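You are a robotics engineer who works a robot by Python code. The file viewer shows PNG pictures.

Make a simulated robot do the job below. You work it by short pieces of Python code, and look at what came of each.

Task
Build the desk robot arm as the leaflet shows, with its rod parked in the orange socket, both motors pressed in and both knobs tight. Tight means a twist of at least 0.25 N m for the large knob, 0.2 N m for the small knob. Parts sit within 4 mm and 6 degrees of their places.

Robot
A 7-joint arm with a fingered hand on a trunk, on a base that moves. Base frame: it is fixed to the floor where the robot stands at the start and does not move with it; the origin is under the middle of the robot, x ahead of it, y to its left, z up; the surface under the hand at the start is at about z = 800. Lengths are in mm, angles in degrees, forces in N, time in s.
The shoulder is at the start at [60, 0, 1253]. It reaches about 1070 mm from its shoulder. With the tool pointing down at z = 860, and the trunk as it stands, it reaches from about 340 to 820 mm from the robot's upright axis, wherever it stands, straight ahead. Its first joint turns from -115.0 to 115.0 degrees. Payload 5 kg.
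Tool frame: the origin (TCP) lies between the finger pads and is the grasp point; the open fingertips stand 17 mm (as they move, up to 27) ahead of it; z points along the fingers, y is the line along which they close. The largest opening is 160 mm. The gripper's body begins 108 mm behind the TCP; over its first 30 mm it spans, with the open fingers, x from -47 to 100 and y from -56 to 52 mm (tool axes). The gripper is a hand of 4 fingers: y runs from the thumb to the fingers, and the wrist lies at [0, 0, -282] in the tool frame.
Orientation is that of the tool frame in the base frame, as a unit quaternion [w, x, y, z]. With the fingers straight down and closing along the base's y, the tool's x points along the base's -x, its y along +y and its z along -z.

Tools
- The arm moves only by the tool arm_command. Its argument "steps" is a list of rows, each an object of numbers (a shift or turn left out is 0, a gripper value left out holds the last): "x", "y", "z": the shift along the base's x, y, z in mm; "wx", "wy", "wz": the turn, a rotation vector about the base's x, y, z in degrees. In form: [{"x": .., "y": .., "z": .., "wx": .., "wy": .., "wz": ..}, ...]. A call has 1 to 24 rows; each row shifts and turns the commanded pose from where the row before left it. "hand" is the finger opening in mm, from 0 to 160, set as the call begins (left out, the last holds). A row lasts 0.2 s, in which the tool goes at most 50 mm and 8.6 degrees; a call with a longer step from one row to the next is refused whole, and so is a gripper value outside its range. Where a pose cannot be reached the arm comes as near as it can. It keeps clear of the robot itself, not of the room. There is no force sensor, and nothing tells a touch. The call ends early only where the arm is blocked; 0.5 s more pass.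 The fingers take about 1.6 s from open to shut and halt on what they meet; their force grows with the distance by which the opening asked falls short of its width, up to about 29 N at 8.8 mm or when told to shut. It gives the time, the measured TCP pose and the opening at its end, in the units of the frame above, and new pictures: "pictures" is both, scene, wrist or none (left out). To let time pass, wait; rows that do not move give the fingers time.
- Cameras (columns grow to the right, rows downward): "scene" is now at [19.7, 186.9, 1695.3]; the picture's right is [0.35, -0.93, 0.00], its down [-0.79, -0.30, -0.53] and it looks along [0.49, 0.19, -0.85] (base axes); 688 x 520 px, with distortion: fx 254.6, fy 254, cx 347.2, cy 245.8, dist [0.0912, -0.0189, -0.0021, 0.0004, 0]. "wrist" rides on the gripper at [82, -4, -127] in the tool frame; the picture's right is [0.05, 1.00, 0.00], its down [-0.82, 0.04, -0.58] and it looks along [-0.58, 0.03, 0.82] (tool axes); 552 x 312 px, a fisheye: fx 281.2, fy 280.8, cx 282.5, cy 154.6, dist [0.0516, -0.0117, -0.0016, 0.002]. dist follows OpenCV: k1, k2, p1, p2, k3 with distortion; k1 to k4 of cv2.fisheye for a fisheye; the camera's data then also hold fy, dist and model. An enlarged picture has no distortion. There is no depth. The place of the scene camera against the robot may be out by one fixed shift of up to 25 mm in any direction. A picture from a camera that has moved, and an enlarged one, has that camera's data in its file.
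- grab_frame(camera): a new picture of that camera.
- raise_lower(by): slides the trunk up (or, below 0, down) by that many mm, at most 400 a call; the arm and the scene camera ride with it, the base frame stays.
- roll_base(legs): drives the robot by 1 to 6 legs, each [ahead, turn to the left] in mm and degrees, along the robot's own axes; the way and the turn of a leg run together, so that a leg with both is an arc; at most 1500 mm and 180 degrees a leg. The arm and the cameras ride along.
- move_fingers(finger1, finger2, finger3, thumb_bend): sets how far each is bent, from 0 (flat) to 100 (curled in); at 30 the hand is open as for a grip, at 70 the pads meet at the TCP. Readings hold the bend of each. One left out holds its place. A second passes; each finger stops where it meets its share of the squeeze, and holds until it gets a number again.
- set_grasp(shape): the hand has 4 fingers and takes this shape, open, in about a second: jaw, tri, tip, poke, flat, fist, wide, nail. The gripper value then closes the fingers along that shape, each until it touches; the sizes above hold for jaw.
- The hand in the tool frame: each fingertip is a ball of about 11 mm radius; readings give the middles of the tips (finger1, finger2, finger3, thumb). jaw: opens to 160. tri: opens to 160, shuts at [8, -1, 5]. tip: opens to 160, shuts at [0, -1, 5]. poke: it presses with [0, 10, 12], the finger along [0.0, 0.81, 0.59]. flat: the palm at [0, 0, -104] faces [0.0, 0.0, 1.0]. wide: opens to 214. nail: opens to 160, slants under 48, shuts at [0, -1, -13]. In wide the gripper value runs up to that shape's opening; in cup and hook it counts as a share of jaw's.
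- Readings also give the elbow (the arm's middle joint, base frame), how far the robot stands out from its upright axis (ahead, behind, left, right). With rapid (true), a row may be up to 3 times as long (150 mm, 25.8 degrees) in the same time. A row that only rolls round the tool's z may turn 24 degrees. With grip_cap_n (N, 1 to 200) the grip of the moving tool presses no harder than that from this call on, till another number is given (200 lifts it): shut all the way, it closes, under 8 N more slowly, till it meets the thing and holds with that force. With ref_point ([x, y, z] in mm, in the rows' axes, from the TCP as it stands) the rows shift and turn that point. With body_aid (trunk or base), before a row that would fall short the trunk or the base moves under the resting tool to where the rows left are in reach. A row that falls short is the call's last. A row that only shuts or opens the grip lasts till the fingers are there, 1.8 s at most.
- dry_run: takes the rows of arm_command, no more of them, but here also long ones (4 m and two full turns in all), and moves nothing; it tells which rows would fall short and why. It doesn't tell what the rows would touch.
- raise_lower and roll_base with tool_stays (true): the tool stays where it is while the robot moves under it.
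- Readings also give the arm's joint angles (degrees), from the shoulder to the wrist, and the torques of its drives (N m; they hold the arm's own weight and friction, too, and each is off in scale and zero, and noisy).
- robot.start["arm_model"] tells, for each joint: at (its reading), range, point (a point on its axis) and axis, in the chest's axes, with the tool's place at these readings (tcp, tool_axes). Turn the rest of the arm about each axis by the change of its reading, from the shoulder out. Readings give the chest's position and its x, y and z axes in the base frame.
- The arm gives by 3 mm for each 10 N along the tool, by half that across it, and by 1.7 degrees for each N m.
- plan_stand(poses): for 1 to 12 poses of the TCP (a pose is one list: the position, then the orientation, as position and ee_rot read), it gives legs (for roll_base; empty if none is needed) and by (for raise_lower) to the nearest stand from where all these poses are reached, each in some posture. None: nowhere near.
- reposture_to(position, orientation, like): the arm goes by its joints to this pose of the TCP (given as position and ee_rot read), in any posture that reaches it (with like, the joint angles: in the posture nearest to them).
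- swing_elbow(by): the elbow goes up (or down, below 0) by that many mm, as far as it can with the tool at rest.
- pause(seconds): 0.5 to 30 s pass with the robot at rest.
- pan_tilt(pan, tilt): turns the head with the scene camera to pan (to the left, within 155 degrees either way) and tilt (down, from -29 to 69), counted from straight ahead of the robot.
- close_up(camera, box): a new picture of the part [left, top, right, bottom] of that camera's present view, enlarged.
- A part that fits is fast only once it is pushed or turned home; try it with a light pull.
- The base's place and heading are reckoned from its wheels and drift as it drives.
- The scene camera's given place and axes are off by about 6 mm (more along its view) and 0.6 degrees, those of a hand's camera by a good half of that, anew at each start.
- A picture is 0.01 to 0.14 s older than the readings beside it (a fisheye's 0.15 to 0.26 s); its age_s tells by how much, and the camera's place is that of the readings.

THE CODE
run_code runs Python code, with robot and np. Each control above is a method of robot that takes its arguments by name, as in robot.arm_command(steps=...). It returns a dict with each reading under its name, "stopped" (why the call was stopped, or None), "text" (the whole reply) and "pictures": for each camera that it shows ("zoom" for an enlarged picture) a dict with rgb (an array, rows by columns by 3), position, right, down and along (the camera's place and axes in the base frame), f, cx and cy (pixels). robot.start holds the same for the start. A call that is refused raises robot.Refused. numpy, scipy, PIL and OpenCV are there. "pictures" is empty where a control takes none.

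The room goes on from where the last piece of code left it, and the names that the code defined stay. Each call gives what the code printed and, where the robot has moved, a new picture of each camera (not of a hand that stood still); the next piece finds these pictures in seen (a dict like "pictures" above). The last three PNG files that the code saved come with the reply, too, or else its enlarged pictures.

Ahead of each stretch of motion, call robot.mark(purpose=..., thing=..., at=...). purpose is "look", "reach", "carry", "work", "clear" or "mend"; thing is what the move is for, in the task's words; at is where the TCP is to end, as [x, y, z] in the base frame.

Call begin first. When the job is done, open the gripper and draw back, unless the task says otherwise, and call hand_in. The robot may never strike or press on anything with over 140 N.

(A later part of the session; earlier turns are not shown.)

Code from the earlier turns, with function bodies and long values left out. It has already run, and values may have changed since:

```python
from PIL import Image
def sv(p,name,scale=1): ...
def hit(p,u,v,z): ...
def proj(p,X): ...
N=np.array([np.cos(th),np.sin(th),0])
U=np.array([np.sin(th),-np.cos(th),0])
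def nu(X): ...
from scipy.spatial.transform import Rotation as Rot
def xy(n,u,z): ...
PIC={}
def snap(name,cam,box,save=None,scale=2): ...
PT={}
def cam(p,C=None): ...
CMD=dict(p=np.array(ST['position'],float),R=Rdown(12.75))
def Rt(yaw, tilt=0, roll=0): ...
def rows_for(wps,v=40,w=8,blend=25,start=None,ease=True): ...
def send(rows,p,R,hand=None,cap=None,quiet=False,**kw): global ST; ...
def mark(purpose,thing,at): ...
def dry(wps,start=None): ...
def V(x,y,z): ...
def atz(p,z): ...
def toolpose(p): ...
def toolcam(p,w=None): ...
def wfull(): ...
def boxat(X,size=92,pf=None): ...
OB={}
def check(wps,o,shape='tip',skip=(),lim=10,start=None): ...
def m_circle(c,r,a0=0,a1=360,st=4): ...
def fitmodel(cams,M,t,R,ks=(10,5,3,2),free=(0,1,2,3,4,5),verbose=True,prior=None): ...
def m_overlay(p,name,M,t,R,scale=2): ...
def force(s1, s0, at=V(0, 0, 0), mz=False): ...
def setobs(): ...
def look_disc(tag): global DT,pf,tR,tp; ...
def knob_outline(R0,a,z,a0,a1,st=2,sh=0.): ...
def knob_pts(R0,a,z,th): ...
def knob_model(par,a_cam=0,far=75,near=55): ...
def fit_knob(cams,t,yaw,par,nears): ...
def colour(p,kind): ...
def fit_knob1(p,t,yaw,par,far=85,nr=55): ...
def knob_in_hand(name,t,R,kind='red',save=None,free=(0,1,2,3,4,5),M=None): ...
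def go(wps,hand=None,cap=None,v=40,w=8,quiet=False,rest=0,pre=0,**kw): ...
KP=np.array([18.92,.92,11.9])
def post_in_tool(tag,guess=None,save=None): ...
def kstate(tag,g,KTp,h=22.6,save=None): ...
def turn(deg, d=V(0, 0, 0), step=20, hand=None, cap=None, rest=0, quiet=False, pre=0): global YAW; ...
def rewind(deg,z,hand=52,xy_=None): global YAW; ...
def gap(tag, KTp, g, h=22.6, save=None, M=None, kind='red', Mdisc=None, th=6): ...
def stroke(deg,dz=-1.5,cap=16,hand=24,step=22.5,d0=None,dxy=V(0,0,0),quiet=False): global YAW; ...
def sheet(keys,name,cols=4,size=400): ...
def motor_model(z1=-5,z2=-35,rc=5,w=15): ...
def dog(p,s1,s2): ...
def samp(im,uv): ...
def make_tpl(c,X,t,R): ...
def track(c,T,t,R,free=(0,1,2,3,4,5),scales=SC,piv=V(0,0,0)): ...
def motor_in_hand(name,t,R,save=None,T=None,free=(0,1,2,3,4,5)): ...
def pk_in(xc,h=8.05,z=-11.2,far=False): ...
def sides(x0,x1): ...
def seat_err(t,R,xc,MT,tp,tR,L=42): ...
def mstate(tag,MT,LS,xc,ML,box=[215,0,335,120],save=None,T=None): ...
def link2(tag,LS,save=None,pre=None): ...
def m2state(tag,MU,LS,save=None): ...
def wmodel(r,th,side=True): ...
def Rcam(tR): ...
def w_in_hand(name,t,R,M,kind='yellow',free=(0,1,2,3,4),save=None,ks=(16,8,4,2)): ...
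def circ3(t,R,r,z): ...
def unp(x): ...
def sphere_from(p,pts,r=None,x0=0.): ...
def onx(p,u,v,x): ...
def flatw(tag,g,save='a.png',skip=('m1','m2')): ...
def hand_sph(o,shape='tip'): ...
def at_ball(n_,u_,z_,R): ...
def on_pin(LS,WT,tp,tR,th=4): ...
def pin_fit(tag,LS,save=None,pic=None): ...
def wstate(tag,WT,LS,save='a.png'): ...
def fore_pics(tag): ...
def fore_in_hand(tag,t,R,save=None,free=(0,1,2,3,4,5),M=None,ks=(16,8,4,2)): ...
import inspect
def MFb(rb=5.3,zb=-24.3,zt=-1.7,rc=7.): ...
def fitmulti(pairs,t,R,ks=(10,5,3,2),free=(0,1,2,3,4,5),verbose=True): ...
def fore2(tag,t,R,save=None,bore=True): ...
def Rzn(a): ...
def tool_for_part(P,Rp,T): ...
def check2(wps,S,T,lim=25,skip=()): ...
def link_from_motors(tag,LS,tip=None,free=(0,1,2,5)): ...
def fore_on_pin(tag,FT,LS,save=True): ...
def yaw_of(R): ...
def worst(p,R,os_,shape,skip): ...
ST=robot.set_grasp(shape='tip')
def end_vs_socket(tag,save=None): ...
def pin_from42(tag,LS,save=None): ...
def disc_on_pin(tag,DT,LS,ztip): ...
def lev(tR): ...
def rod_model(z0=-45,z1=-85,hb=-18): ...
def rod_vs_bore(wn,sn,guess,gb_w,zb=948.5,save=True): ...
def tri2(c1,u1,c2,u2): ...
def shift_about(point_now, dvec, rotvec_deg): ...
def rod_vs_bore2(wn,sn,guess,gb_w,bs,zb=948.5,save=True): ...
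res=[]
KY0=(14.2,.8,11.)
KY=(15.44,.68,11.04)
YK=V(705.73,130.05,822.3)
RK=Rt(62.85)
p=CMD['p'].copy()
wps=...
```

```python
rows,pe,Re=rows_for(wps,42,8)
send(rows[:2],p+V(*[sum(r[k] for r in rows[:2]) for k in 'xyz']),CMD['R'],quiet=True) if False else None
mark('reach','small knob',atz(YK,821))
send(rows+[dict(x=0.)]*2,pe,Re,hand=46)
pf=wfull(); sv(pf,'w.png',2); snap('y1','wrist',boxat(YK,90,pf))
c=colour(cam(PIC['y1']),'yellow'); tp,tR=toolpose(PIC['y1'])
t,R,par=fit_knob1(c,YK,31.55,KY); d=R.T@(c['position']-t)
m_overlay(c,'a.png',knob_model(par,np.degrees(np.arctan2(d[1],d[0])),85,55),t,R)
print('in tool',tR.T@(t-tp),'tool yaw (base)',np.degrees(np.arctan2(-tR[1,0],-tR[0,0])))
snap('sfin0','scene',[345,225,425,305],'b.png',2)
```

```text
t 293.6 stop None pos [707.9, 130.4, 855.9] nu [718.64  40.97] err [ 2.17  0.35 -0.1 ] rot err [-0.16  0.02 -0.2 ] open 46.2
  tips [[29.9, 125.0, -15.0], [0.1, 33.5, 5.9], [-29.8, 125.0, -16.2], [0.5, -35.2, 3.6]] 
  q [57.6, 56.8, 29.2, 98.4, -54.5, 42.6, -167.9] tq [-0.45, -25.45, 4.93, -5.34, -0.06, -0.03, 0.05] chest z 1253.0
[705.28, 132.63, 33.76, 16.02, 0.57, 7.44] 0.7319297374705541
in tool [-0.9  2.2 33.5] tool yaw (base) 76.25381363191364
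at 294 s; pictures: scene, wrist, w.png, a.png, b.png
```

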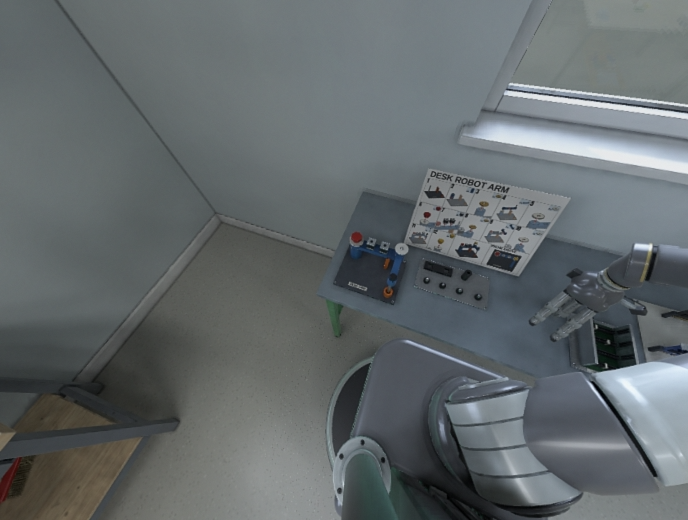

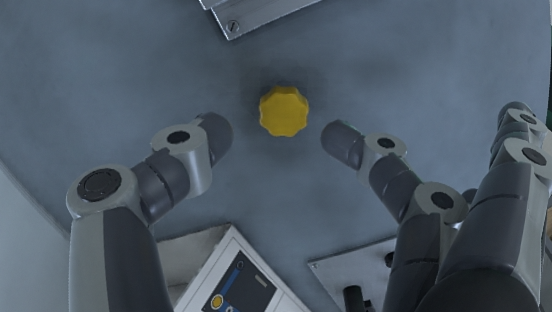

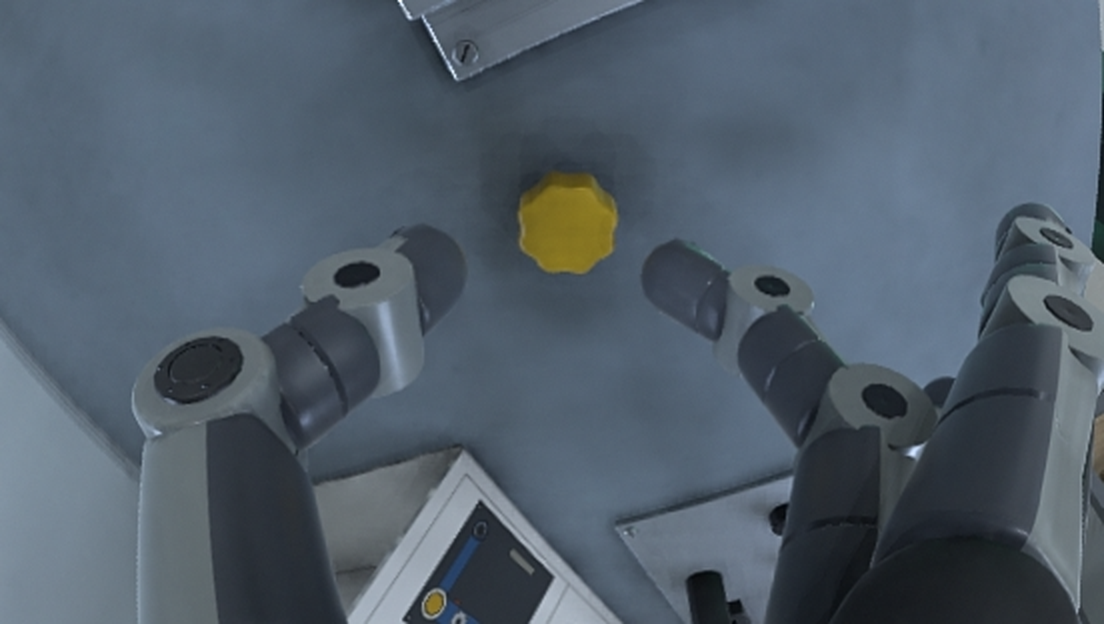

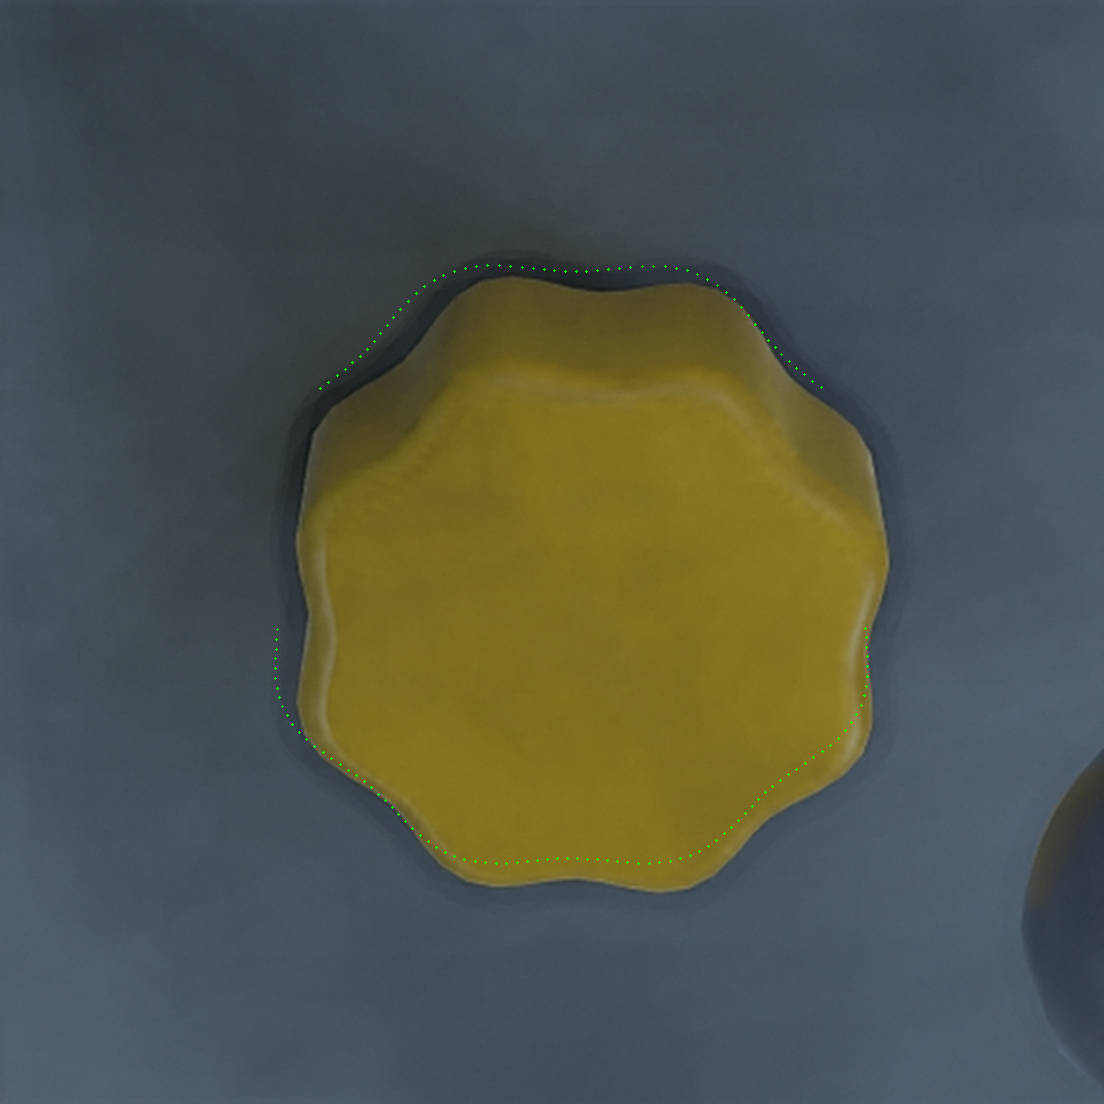

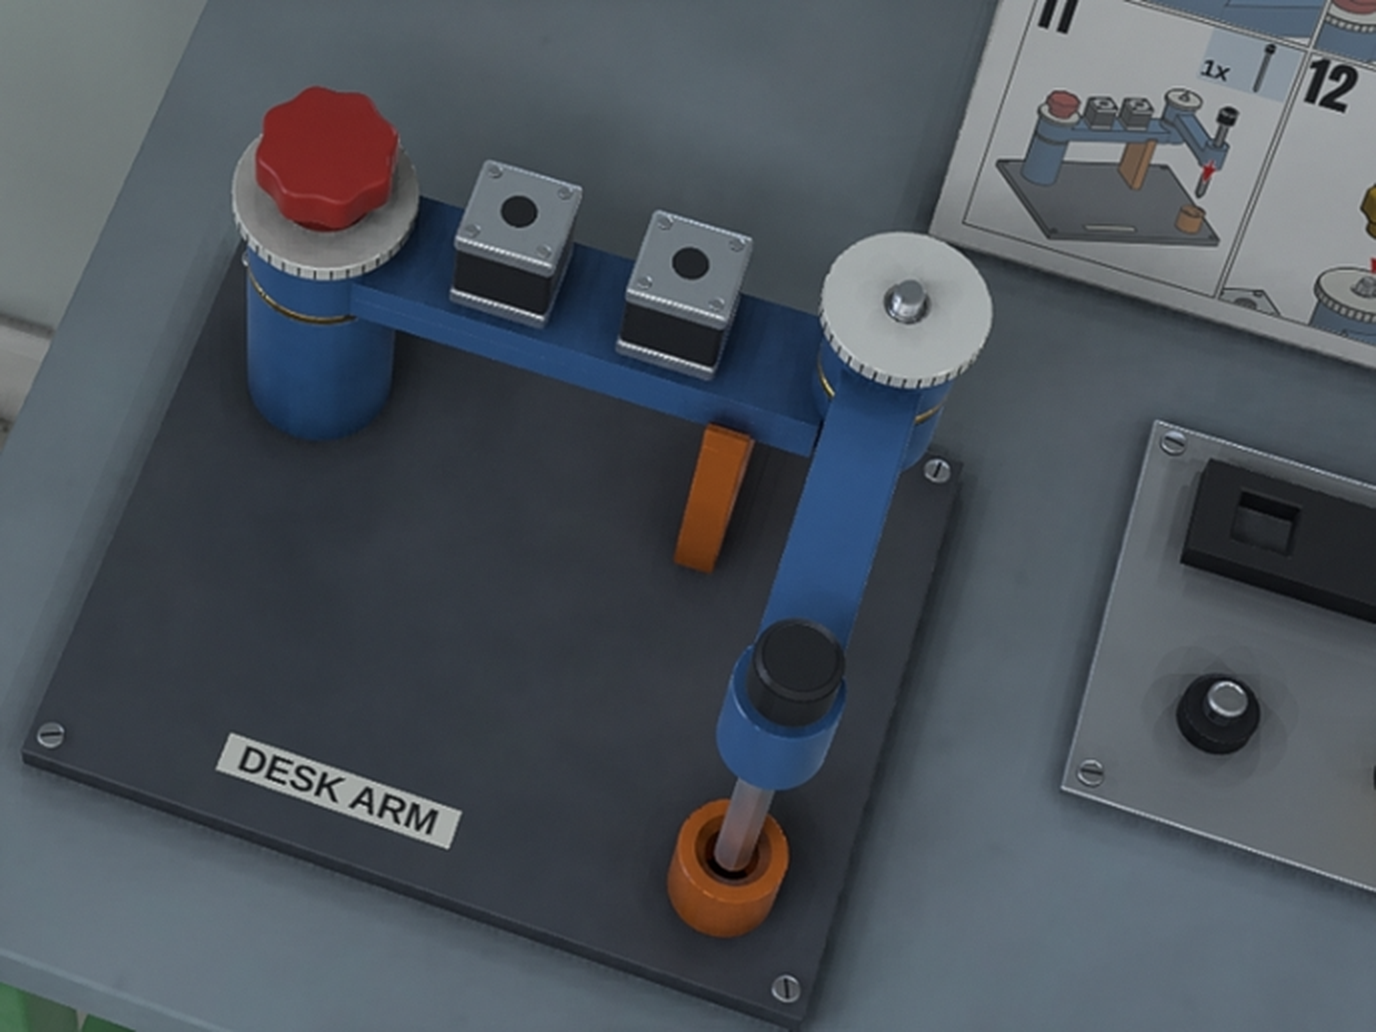

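```python
g=hit(c,590/2,630/2,822.3)
t,R,par=fit_knob1(c,g,31.55,KY); d=R.T@(c['position']-t)
m_overlay(c,'a.png',knob_model(par,np.degrees(np.arctan2(d[1],d[0])),85,55),t,R)
print('in tool',tR.T@(t-tp), nu(t), nu(tp))
# joint fit with the earlier view for height and size
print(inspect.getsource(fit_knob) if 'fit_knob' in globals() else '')
```

```text
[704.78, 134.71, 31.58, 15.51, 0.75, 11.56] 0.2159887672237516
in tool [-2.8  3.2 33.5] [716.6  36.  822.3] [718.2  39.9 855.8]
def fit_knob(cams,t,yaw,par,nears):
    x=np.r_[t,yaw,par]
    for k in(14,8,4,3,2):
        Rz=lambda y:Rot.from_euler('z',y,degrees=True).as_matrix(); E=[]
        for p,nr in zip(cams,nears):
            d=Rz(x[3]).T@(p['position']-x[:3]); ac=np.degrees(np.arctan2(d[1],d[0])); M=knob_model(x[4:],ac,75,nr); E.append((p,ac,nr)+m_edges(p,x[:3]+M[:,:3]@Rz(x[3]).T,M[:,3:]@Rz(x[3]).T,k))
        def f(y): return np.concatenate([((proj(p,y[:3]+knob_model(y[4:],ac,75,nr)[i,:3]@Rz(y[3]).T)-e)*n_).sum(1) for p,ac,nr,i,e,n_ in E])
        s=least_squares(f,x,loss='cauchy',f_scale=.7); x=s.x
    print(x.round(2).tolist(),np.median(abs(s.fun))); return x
at 294 s; pictures: a.png
```

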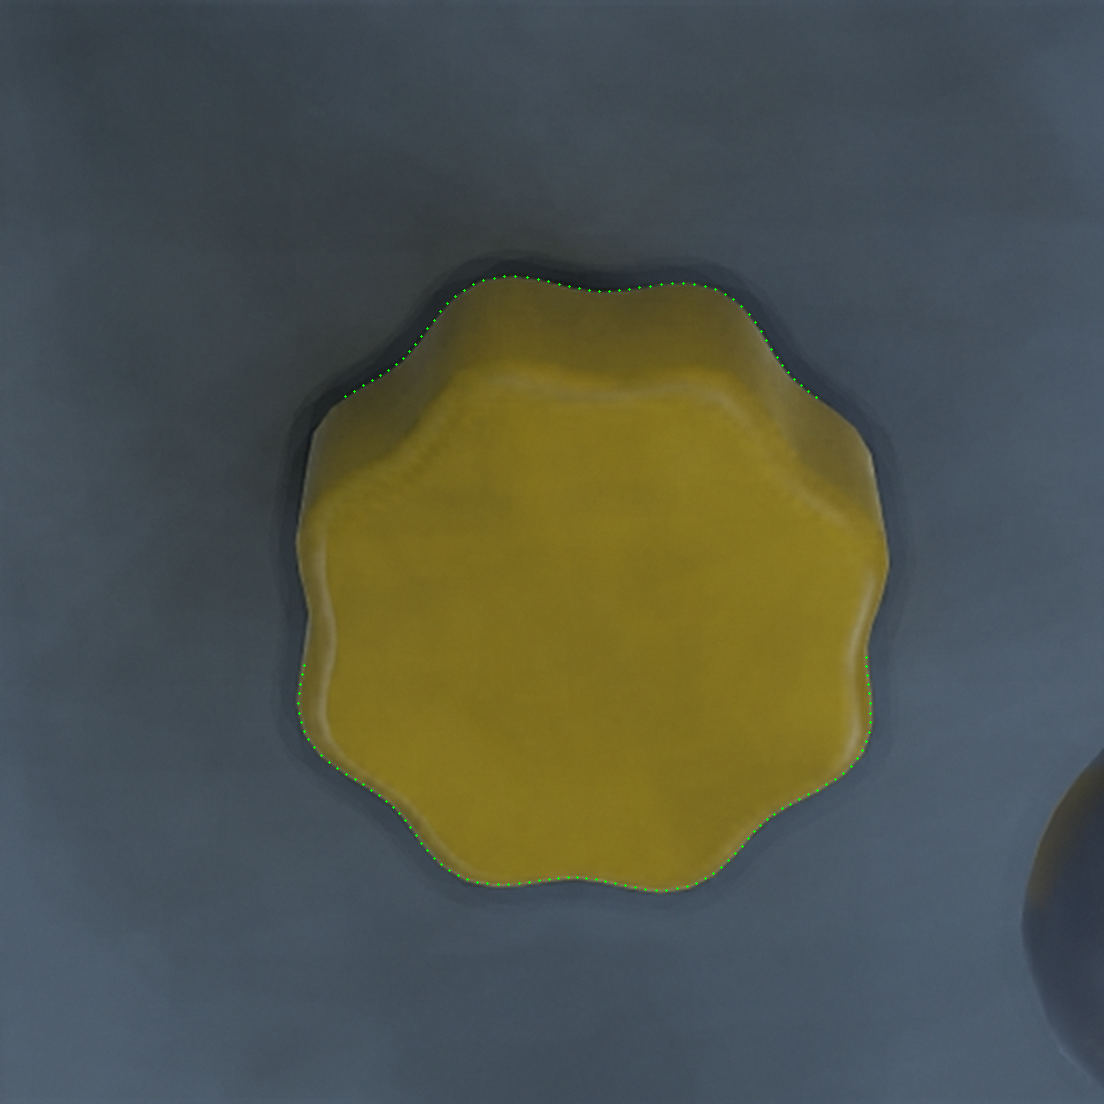

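```python
KY=tuple(par); tY1=t.copy()
p=CMD['p']+atz(tR@V(-1.9,3.3,0),0); s0=dict(ST)
go([(p+V(0,0,-22),RK,11),(p+V(0,0,-32),RK,5)],rest=2)
print(force(ST,s0)[0])
pf=wfull(); snap('y2','wrist',[222,75,332,185])
tp2,tR2=toolpose(PIC['y2']); c2=colour(cam(PIC['y2']),'yellow')
for z in (822.3,824.5):
    t1,_,par1=fit_knob1(c,hit(c,590/2,630/2,z),31.55,KY)
    t2,R2,par2=fit_knob1(c2,t1,31.55,par1); print(z,tR2.T@(t2-tp2))
d=R2.T@(c2['position']-t2); m_overlay(c2,'a.png',knob_model(par2,np.degrees(np.arctan2(d[1],d[0])),85,55),t2,R2); print(nu(tp2))
```

```text
t 295.7 stop None pos [703.6, 131.5, 821.8] nu [714.73  38.88] err [ 0.62 -1.18 -2.2 ] rot err [-0.25 -0.05 -0.2 ] open 46.2
  tips [[29.9, 125.0, -15.0], [0.1, 33.5, 5.9], [-29.8, 125.0, -16.2], [0.5, -35.2, 3.6]] 
  q [56.1, 60.2, 27.1, 97.6, -55.7, 39.2, -165.2] tq [0.35, -25.72, 5.03, -5.07, -0.06, -0.03, 0.04] chest z 1253.0
[ 0.2 -0.1 -0.3]
[704.78, 134.71, 31.59, 15.51, 0.75, 11.57] 0.21982454599814924
[701.94, 134.28, 50.69, 16.01, 0.04, 12.19] 0.792064891905742
822.3 [-1.1  0.8 -0. ]
[704.58, 133.59, 31.59, 15.29, 0.74, 11.4] 0.21662252982455477
[694.82, 103.03, 58.97, 14.79, 0.0, -52.13] 0.3973543268245659
824.5 [31.   0.3 -2.1]
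[714.   37.1 822.3]
at 296 s; pictures: scene, wrist, a.png
```

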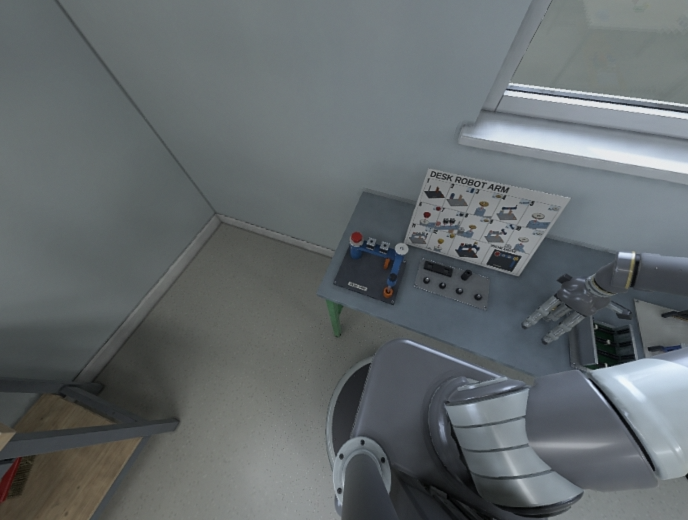

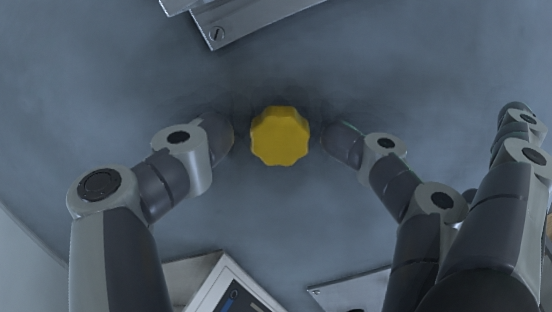

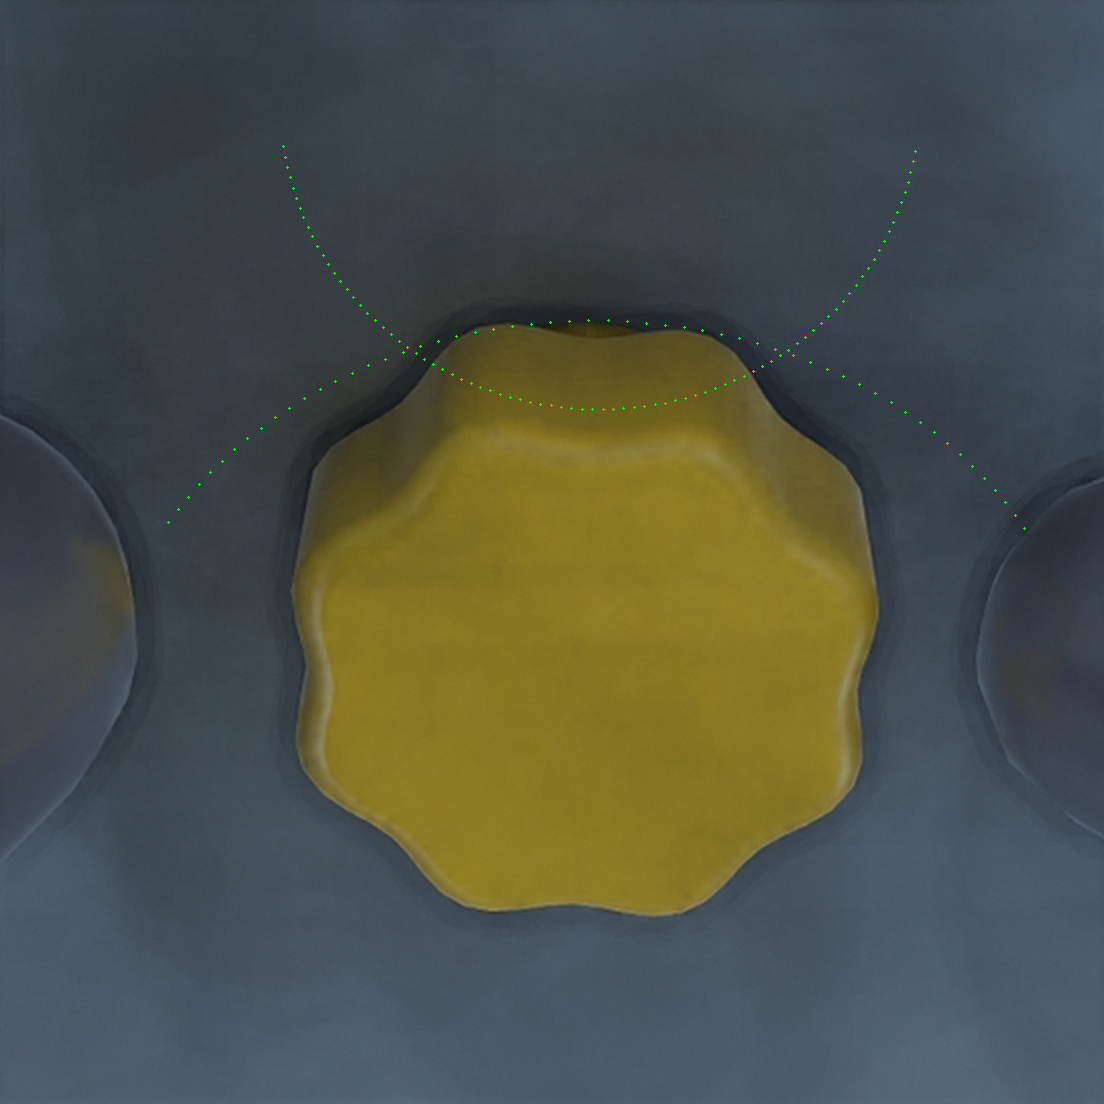

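```python
for z in (822.3,824.5):
    t1,_,par1=fit_knob1(c,hit(c,590/2,630/2,z),31.55,KY)
    t2,R2,par2=fit_knob1(c2,hit(c2,584/2,672/2,z),31.55,par1); print(z,tR2.T@(t2-tp2))
d=R2.T@(c2['position']-t2); m_overlay(c2,'a.png',knob_model(par2,np.degrees(np.arctan2(d[1],d[0])),85,55),t2,R2)
```

```text
[704.78, 134.71, 31.59, 15.51, 0.75, 11.57] 0.21982454599814924
[701.9, 134.27, 31.69, 15.58, 0.75, 11.94] 0.22007284957019507
822.3 [-1.1  0.8 -0. ]
[704.58, 133.59, 31.59, 15.29, 0.74, 11.4] 0.21662252982455477
[701.61, 132.89, 31.69, 15.3, 0.74, 11.73] 0.22229732442068428
824.5 [ 0.3  0.8 -2.2]
at 296 s; pictures: a.png
```

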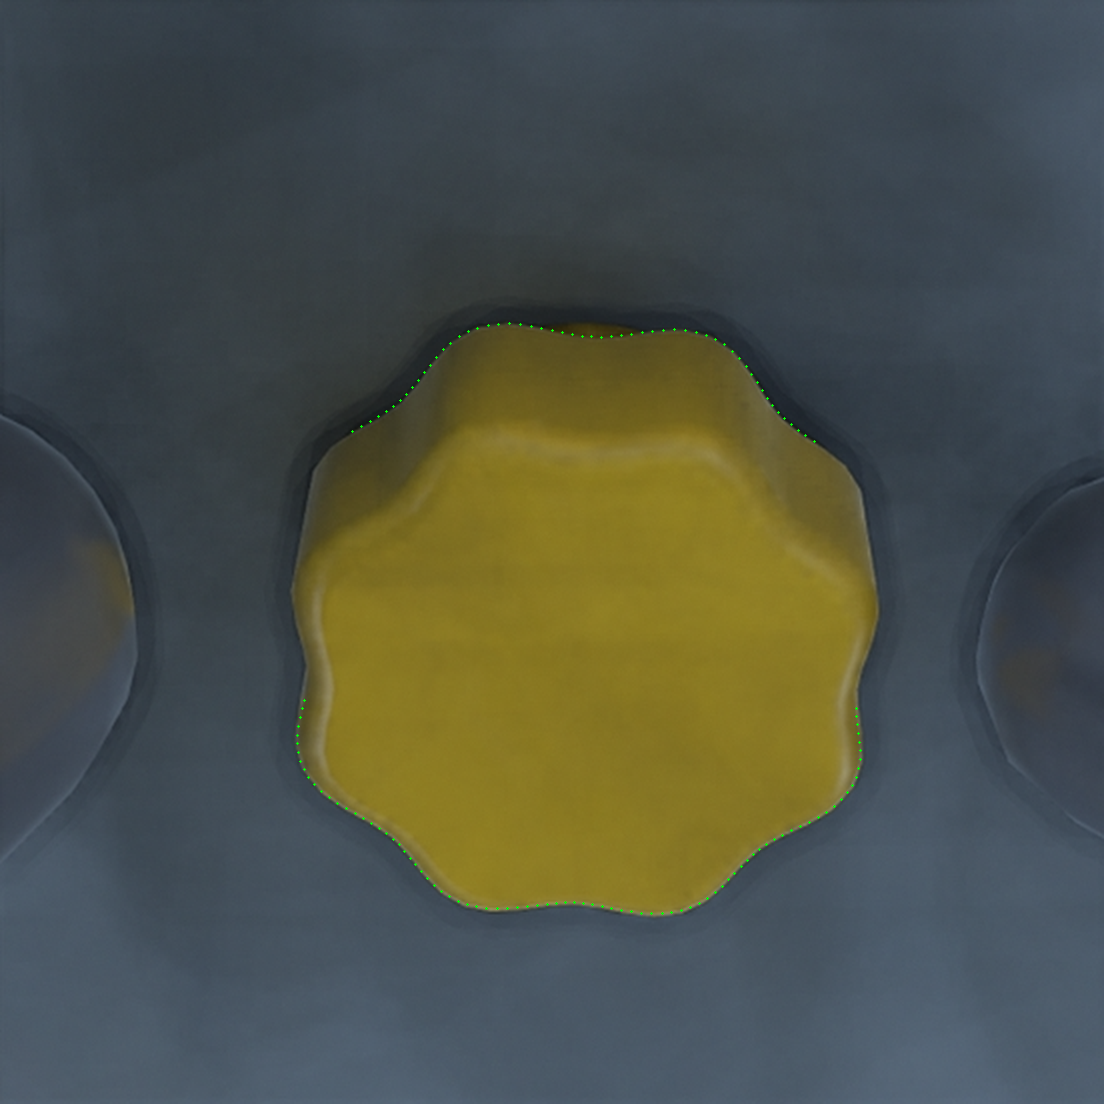

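```python
KY=(15.3,.74,11.75); MY=knob_model(KY,0,60,50)
d=atz(tR2@V(0,1.2,0),0)
send([dict(x=float(d[0]),y=float(d[1]))]+[dict(x=0.)]*4,CMD['p']+d,RK,hand=16,cap=16)
snap('y3','wrist',[222,75,332,185])
KT=knob_in_hand('y3',V(0.3,-.8,-2.2),np.diag([1,-1,-1.]),kind='yellow',M=MY,save='a.png')
```

```text
t 297.2 stop None pos [703.6, 131.6, 821.5] nu [714.75  38.78] err [ 1.79 -1.36 -2.5 ] rot err [-0.25 -0.05 -0.2 ] open 27.4
  tips [[30.3, 104.2, -0.3], [0.3, 22.4, 6.4], [-29.7, 105.2, -0.4], [0.3, -25.1, 3.0]] 
  q [56.1, 60.1, 27.1, 97.7, -55.7, 39.1, -165.1] tq [0.04, -25.46, 5.27, -5.14, 0.02, 0.02, -0.03] chest z 1253.0
knob in tool [1.31, 0.23, -3.33] rot [1.6, -1.0, -1.3]
at 297 s; pictures: scene, wrist, a.png
```

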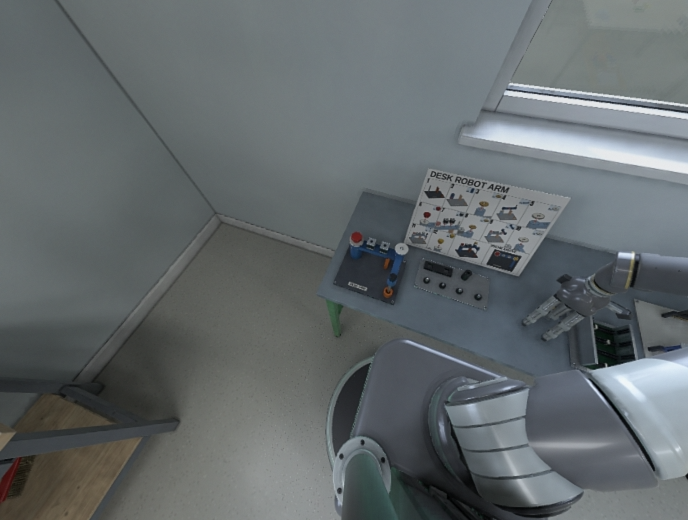

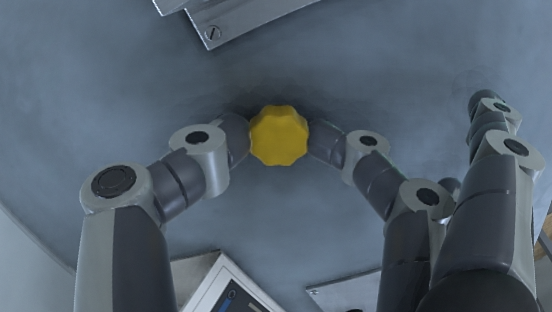

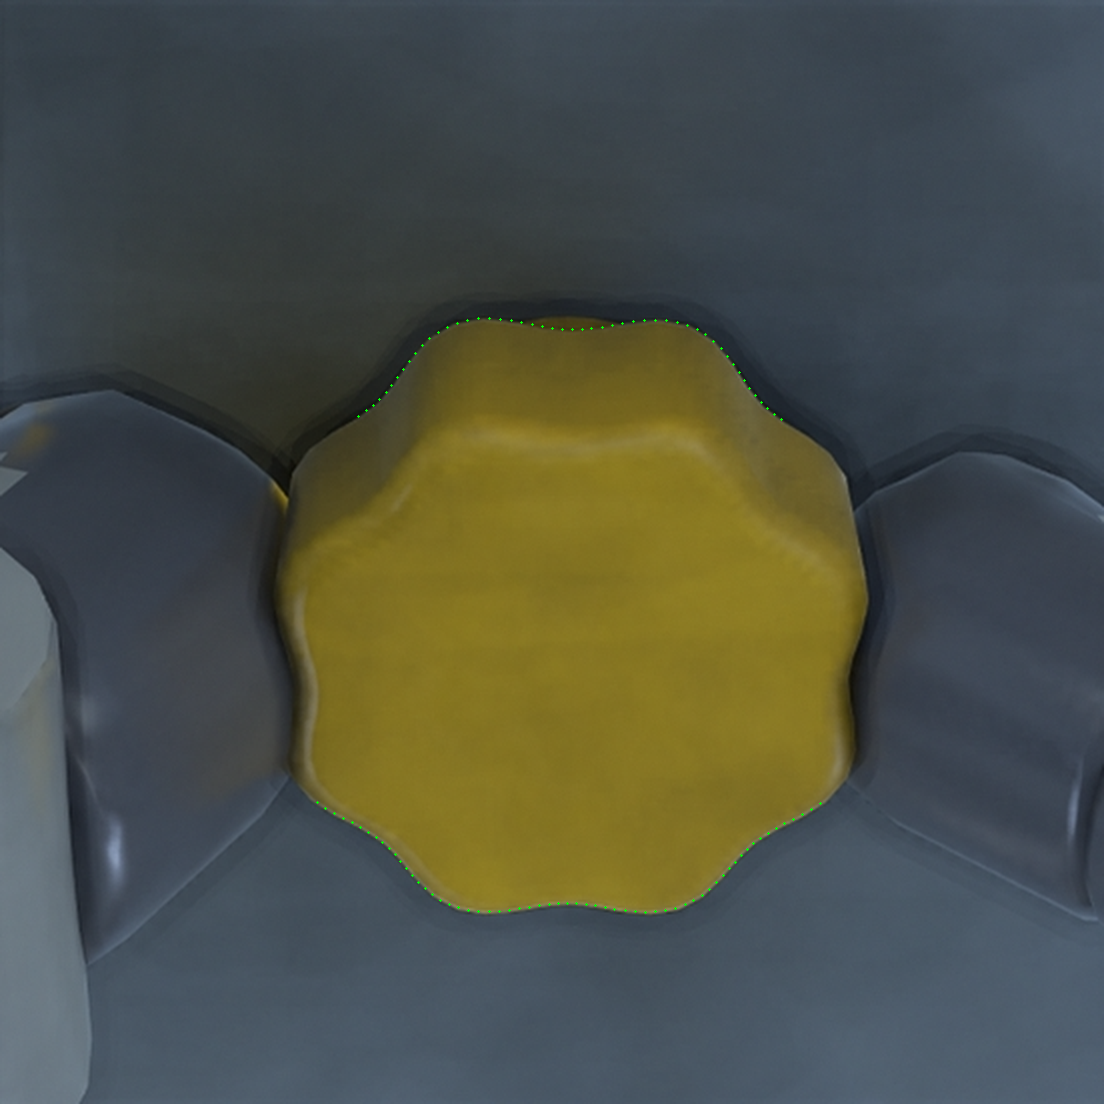

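```python
RS=Rt(50)
p=CMD['p'].copy()
pK=xy(698.5,-475.2,984.8)-RS@V(.8,0,-2.8)+V(0,0,2.4)
wps=[(p+V(0,0,12),RK,6),(p+V(0,0,50)-8*U,RK,22),(xy(712,-60,935),Rt(60)),(xy(708,-330,1010),Rt(52)),(xy(700,-455,1010),RS),(pK+V(0,0,12),RS,22),(pK,RS,10)]
check(wps,27,'tip',lim=22,skip=('yk','table')); dry(wps)
mark('carry','small knob',xy(698.5,-475.2,973))
go(wps,v=40,rest=2); OB.pop('yk')
pf=wfull(); sv(pf,'w.png',2); snap('y4','wrist',[222,75,332,185])
KT4=knob_in_hand('y4',*KT,kind='yellow',M=MY,save='a.png')
snap('y4h','wrist',[215,30,345,160],'b.png',2)
```

```text
clearance {('thumb', 'pin'): (18.4, [699.0, -476.0, 984.0]), ('thumb', 'disc2'): (17.7, [699.0, -476.0, 984.0]), ('f2', 'pin'): (18.5, [699.0, -476.0, 984.0]), ('f2', 'disc2'): (17.5, [699.0, -476.0, 984.0])}
every row is in reach
fingertips at the last pose, as now bent (base frame): [[460.0, 648.0, 983.0], [547.0, 638.0, 976.0], [486.0, 702.0, 983.0], [590.0, 617.0, 979.0]]
t 302.2 stop None pos [568.3, 627.9, 982.5] nu [ 700.84 -475.44] err [ 1.86  0.07 -1.9 ] rot err [ 0.26  0.02 -0.1 ] open 27.3
  tips [[29.4, 94.6, 4.9], [0.3, 22.4, 6.4], [-29.8, 95.7, 3.9], [-0.1, -23.7, 2.8]] 
  q [9.2, 35.7, 39.6, 117.8, -47.9, 45.2, -98.4] tq [0.54, -18.37, 4.81, -6.01, 0.14, -0.1, -0.05] chest z 1253.2
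knob in tool [1.18, 0.19, -2.9] rot [1.2, -1.6, -2.0]
at 302 s; pictures: scene, wrist, w.png, a.png, b.png
```

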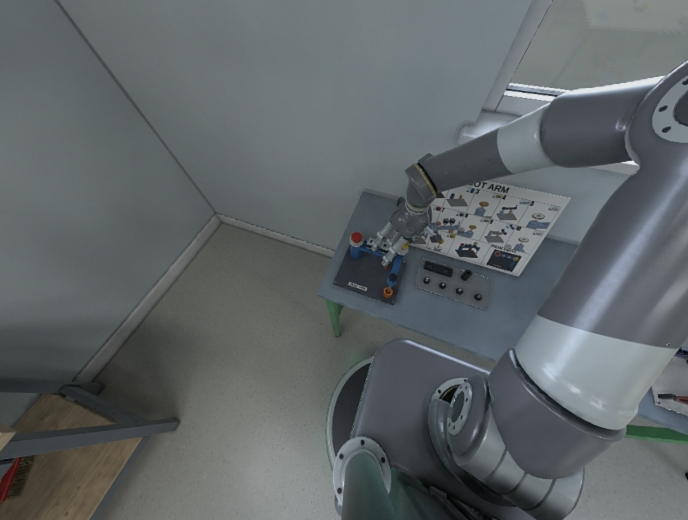

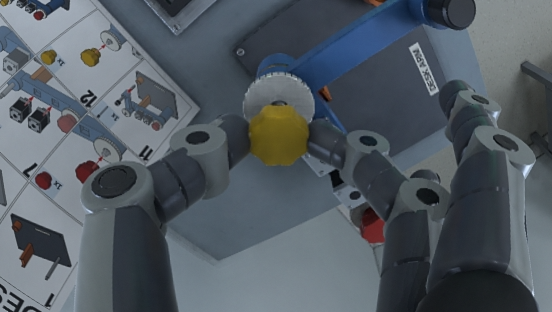

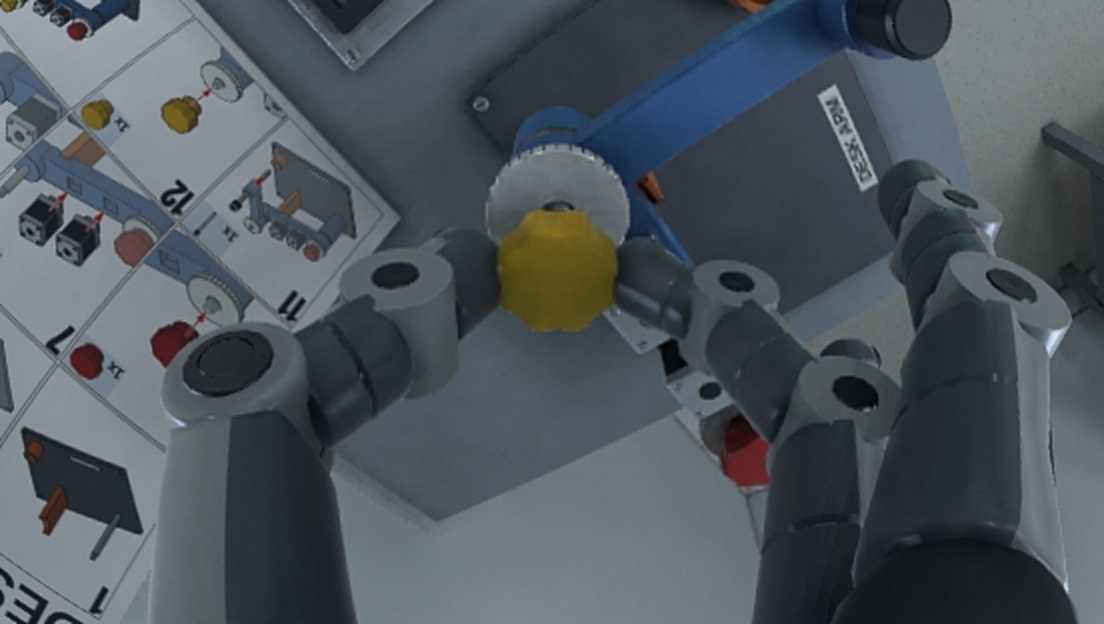

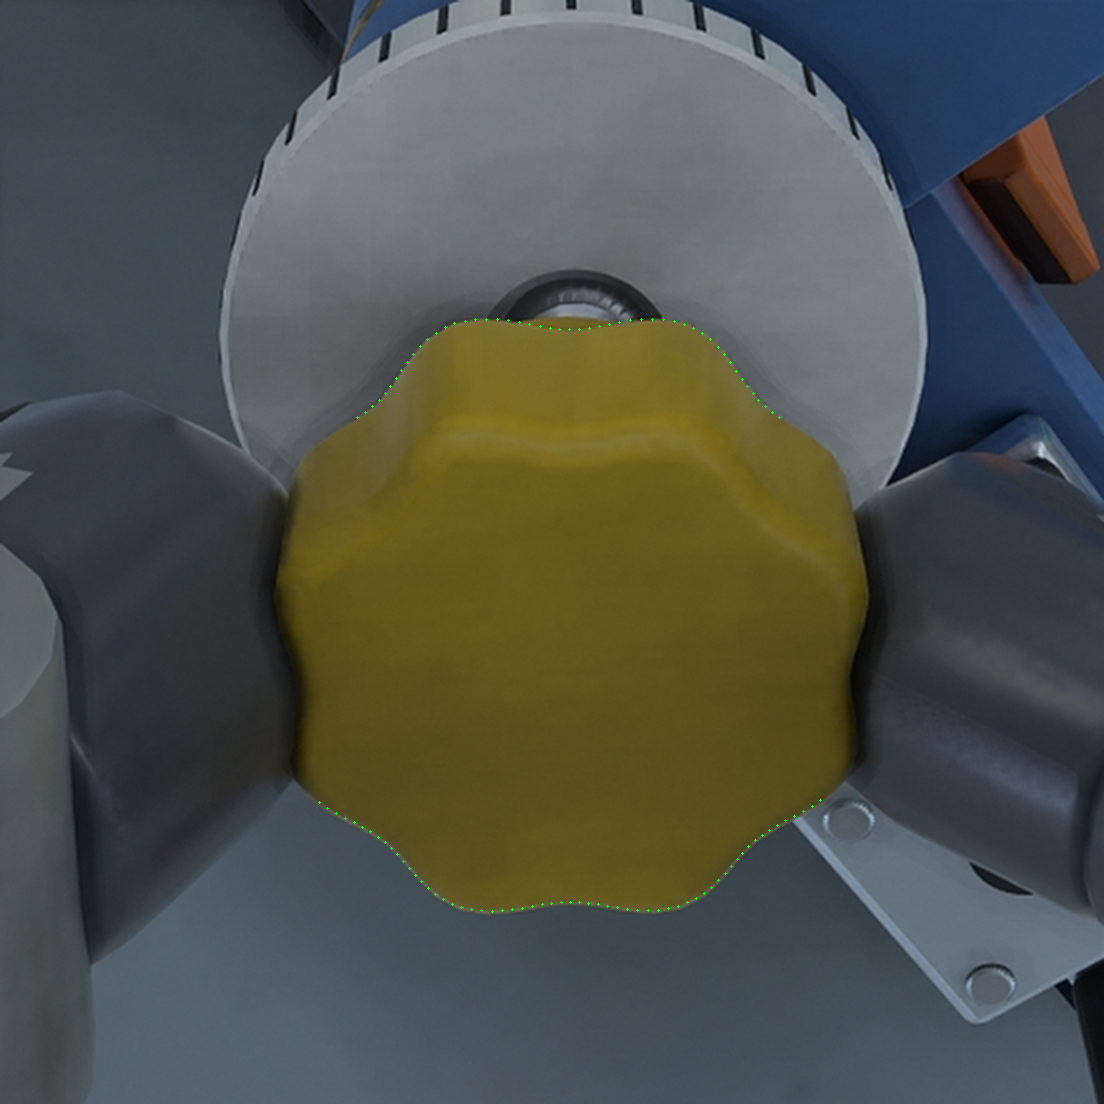

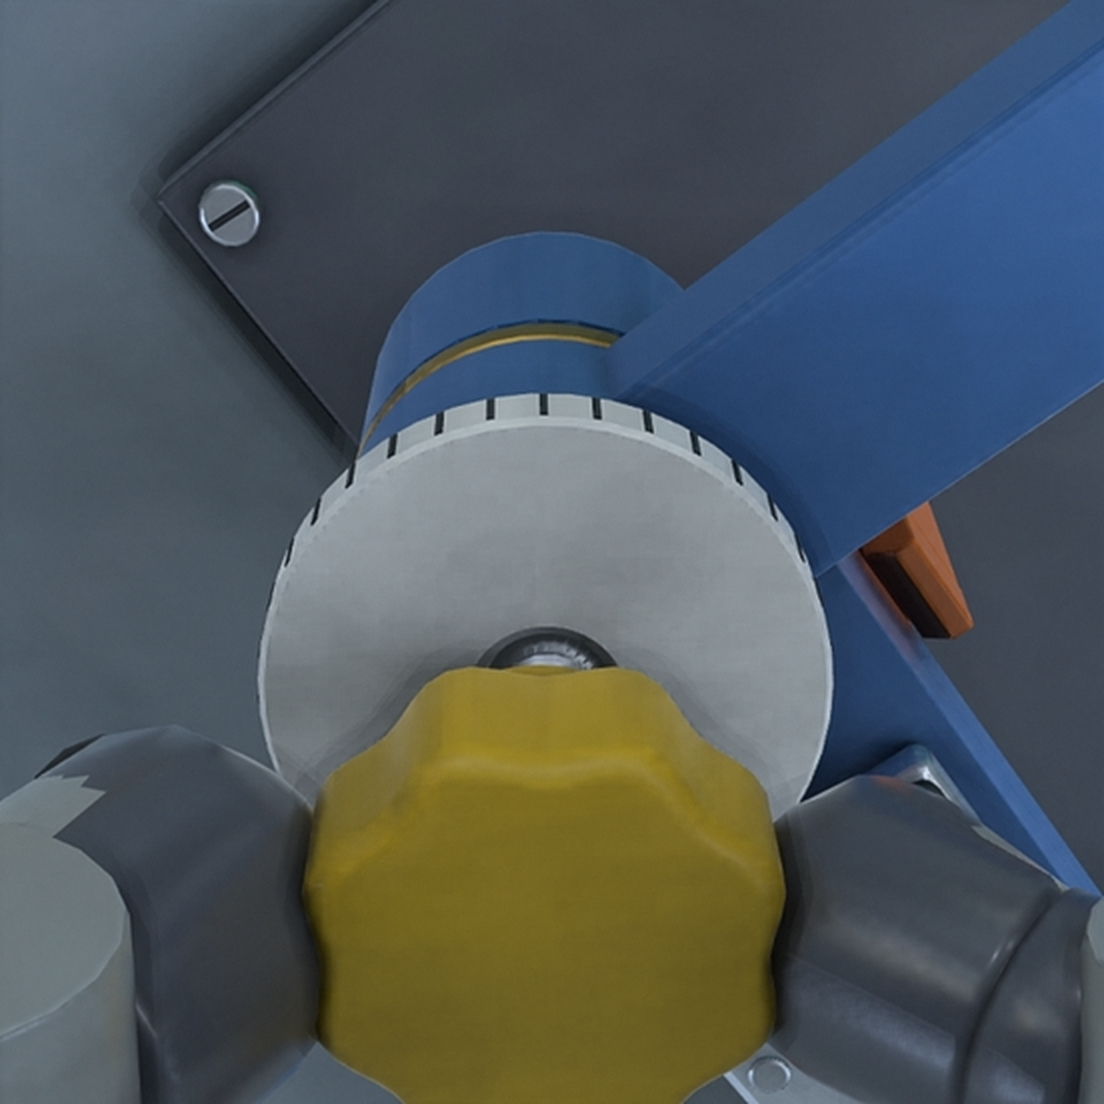

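```python
MDv=np.vstack([m_circle((0,0,-5.5),22,-72,73,3),m_circle((0,0,-.5),22,84,112,2),m_circle((0,0,-.5),22,-112,-83,2),m_circle((0,0,0),6.2,-45,46,6)])
def knob_over(tag,K,D,save=True,Md=MDv,dfree=(0,1,2)):
    snap(tag,'wrist',[222,75,332,185]); snap(tag+'h','wrist',[215,45,345,175])
    tp,tR=toolpose(PIC[tag]); L=lev(tR)
    K=knob_in_hand(tag,K[0],K[1],kind='yellow',M=MY,free=(0,1,2,5))
    c=toolcam(PIC[tag+'h']); t,R=fitmodel([c],Md,D,L,ks=(20,10,5,3),free=(0,1),verbose=False)
    t,R=fitmodel([c],Md,t,R,ks=(5,3,2),free=dfree)
    d=tR@(K[0]-t); print('disc top',nu(tp+tR@t).round(2).tolist(),'knob top - disc top: tool x,y',(L.T@(K[0]-t))[:2].round(2).tolist(),'(n,u)',np.round([d@N,d@U],2).tolist(),'height',d[2].round(2))
    if save: m_overlay(c,'a.png',np.vstack([np.hstack([t+Md[:,:3]@R.T,Md[:,3:]]),np.hstack([K[0]+MY[:,:3]@K[1].T,MY[:,3:]])]),V(0,0,0),np.eye(3))
    return K,t,d
tp,tR=toolpose(PIC['y4'])
K0=(KT4[0],Rot.from_euler('z',-1.5,degrees=True).as_matrix()@np.diag([1,-1,-1.]))
c=toolcam(PIC['y4h']); D0=hit(c,546/2,680/2,32.)
K5,D5,d5=knob_over('y5',K0,D0)
```

```text
knob in tool [1.14, 0.02, -3.22] rot [0.0, 0.0, -2.5]
fit med 0.19 n 89 t [2.02, -0.06, 32.75] rot [-179.97, -0.0, 0.33]
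disc top [700.34, -473.82, 949.05] knob top - disc top: tool x,y [-0.75, -0.07] (n,u) [0.43, -0.62] height 35.97
at 302 s; pictures: a.png
```

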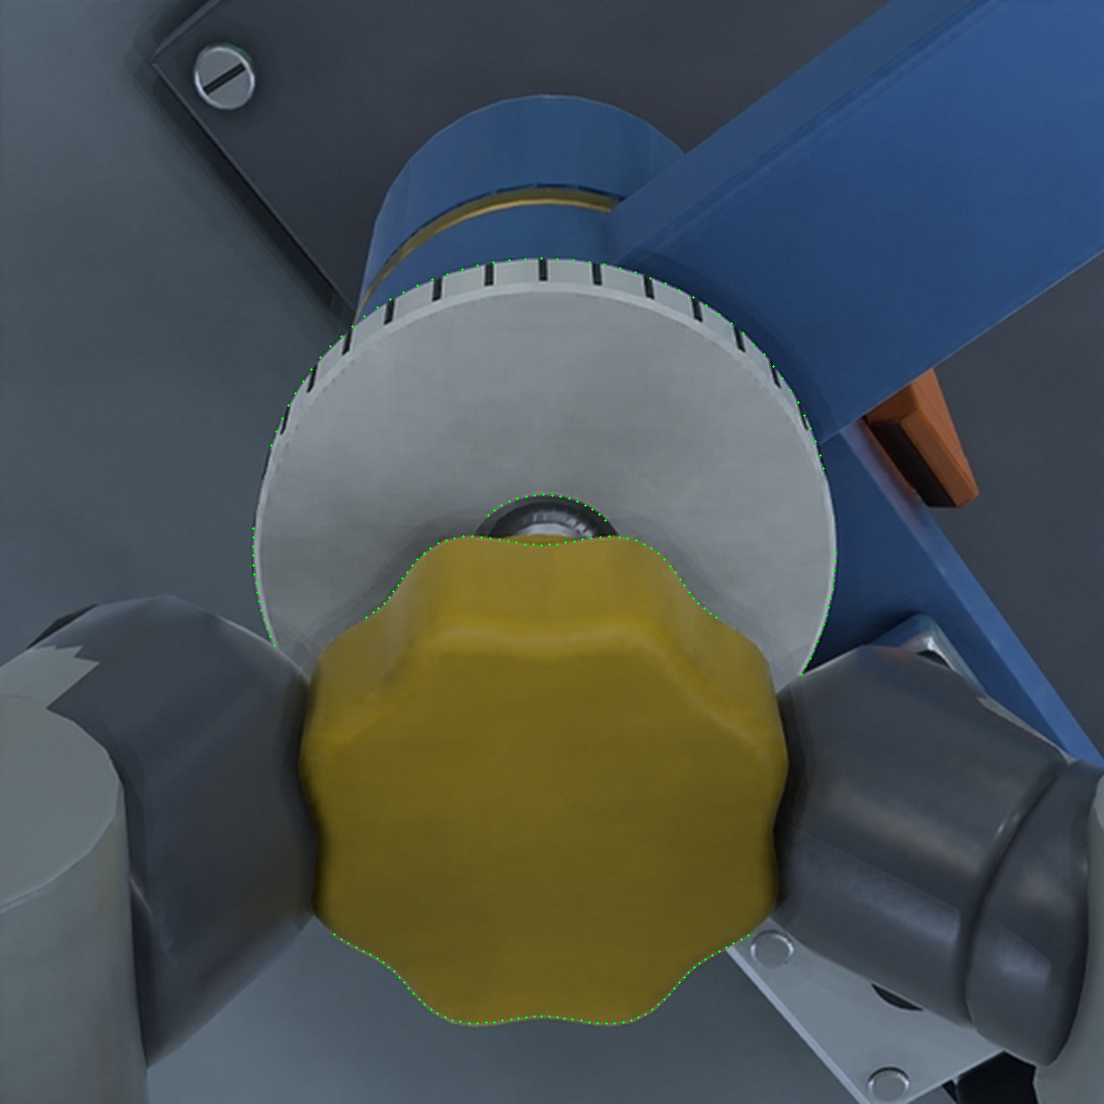

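```python
p=CMD['p']+atz(tR@V(0.8,0.05,0),0); s0=dict(ST); sfree=dict(ST)
go([(p+V(0,0,-6.5),RS,2.5)],rest=2)
print(force(ST,s0)[0])
K6,D6,d6=knob_over('y6',K5,D5+V(-.9,0,-6.5),Md=MDv[:-16])
```

```text
t 303.7 stop None pos [567.5, 627.4, 975.2] nu [ 699.95 -475.14] err [ 1.47  0.27 -2.7 ] rot err [ 0.26  0.02 -0.1 ] open 26.5
  tips [[29.7, 93.9, 4.8], [-0.6, 22.7, 4.7], [-29.8, 95.7, 3.9], [0.3, -23.7, 4.3]] 
  q [8.7, 36.3, 39.0, 118.0, -48.4, 44.2, -97.5] tq [-0.21, -18.94, 4.59, -6.31, 0.04, 0.02, -0.05] chest z 1253.2
[-0.2  0.6 -1.4]
knob in tool [1.59, -0.85, -3.57] rot [0.0, 0.0, -2.4]
fit med 0.22 n 63 t [1.23, -0.37, 26.11] rot [-179.96, -0.0, 0.31]
disc top [700.28, -473.48, 949.57] knob top - disc top: tool x,y [0.46, 0.5] (n,u) [0.08, 0.67] height 29.67
at 304 s; pictures: scene, wrist, a.png
```

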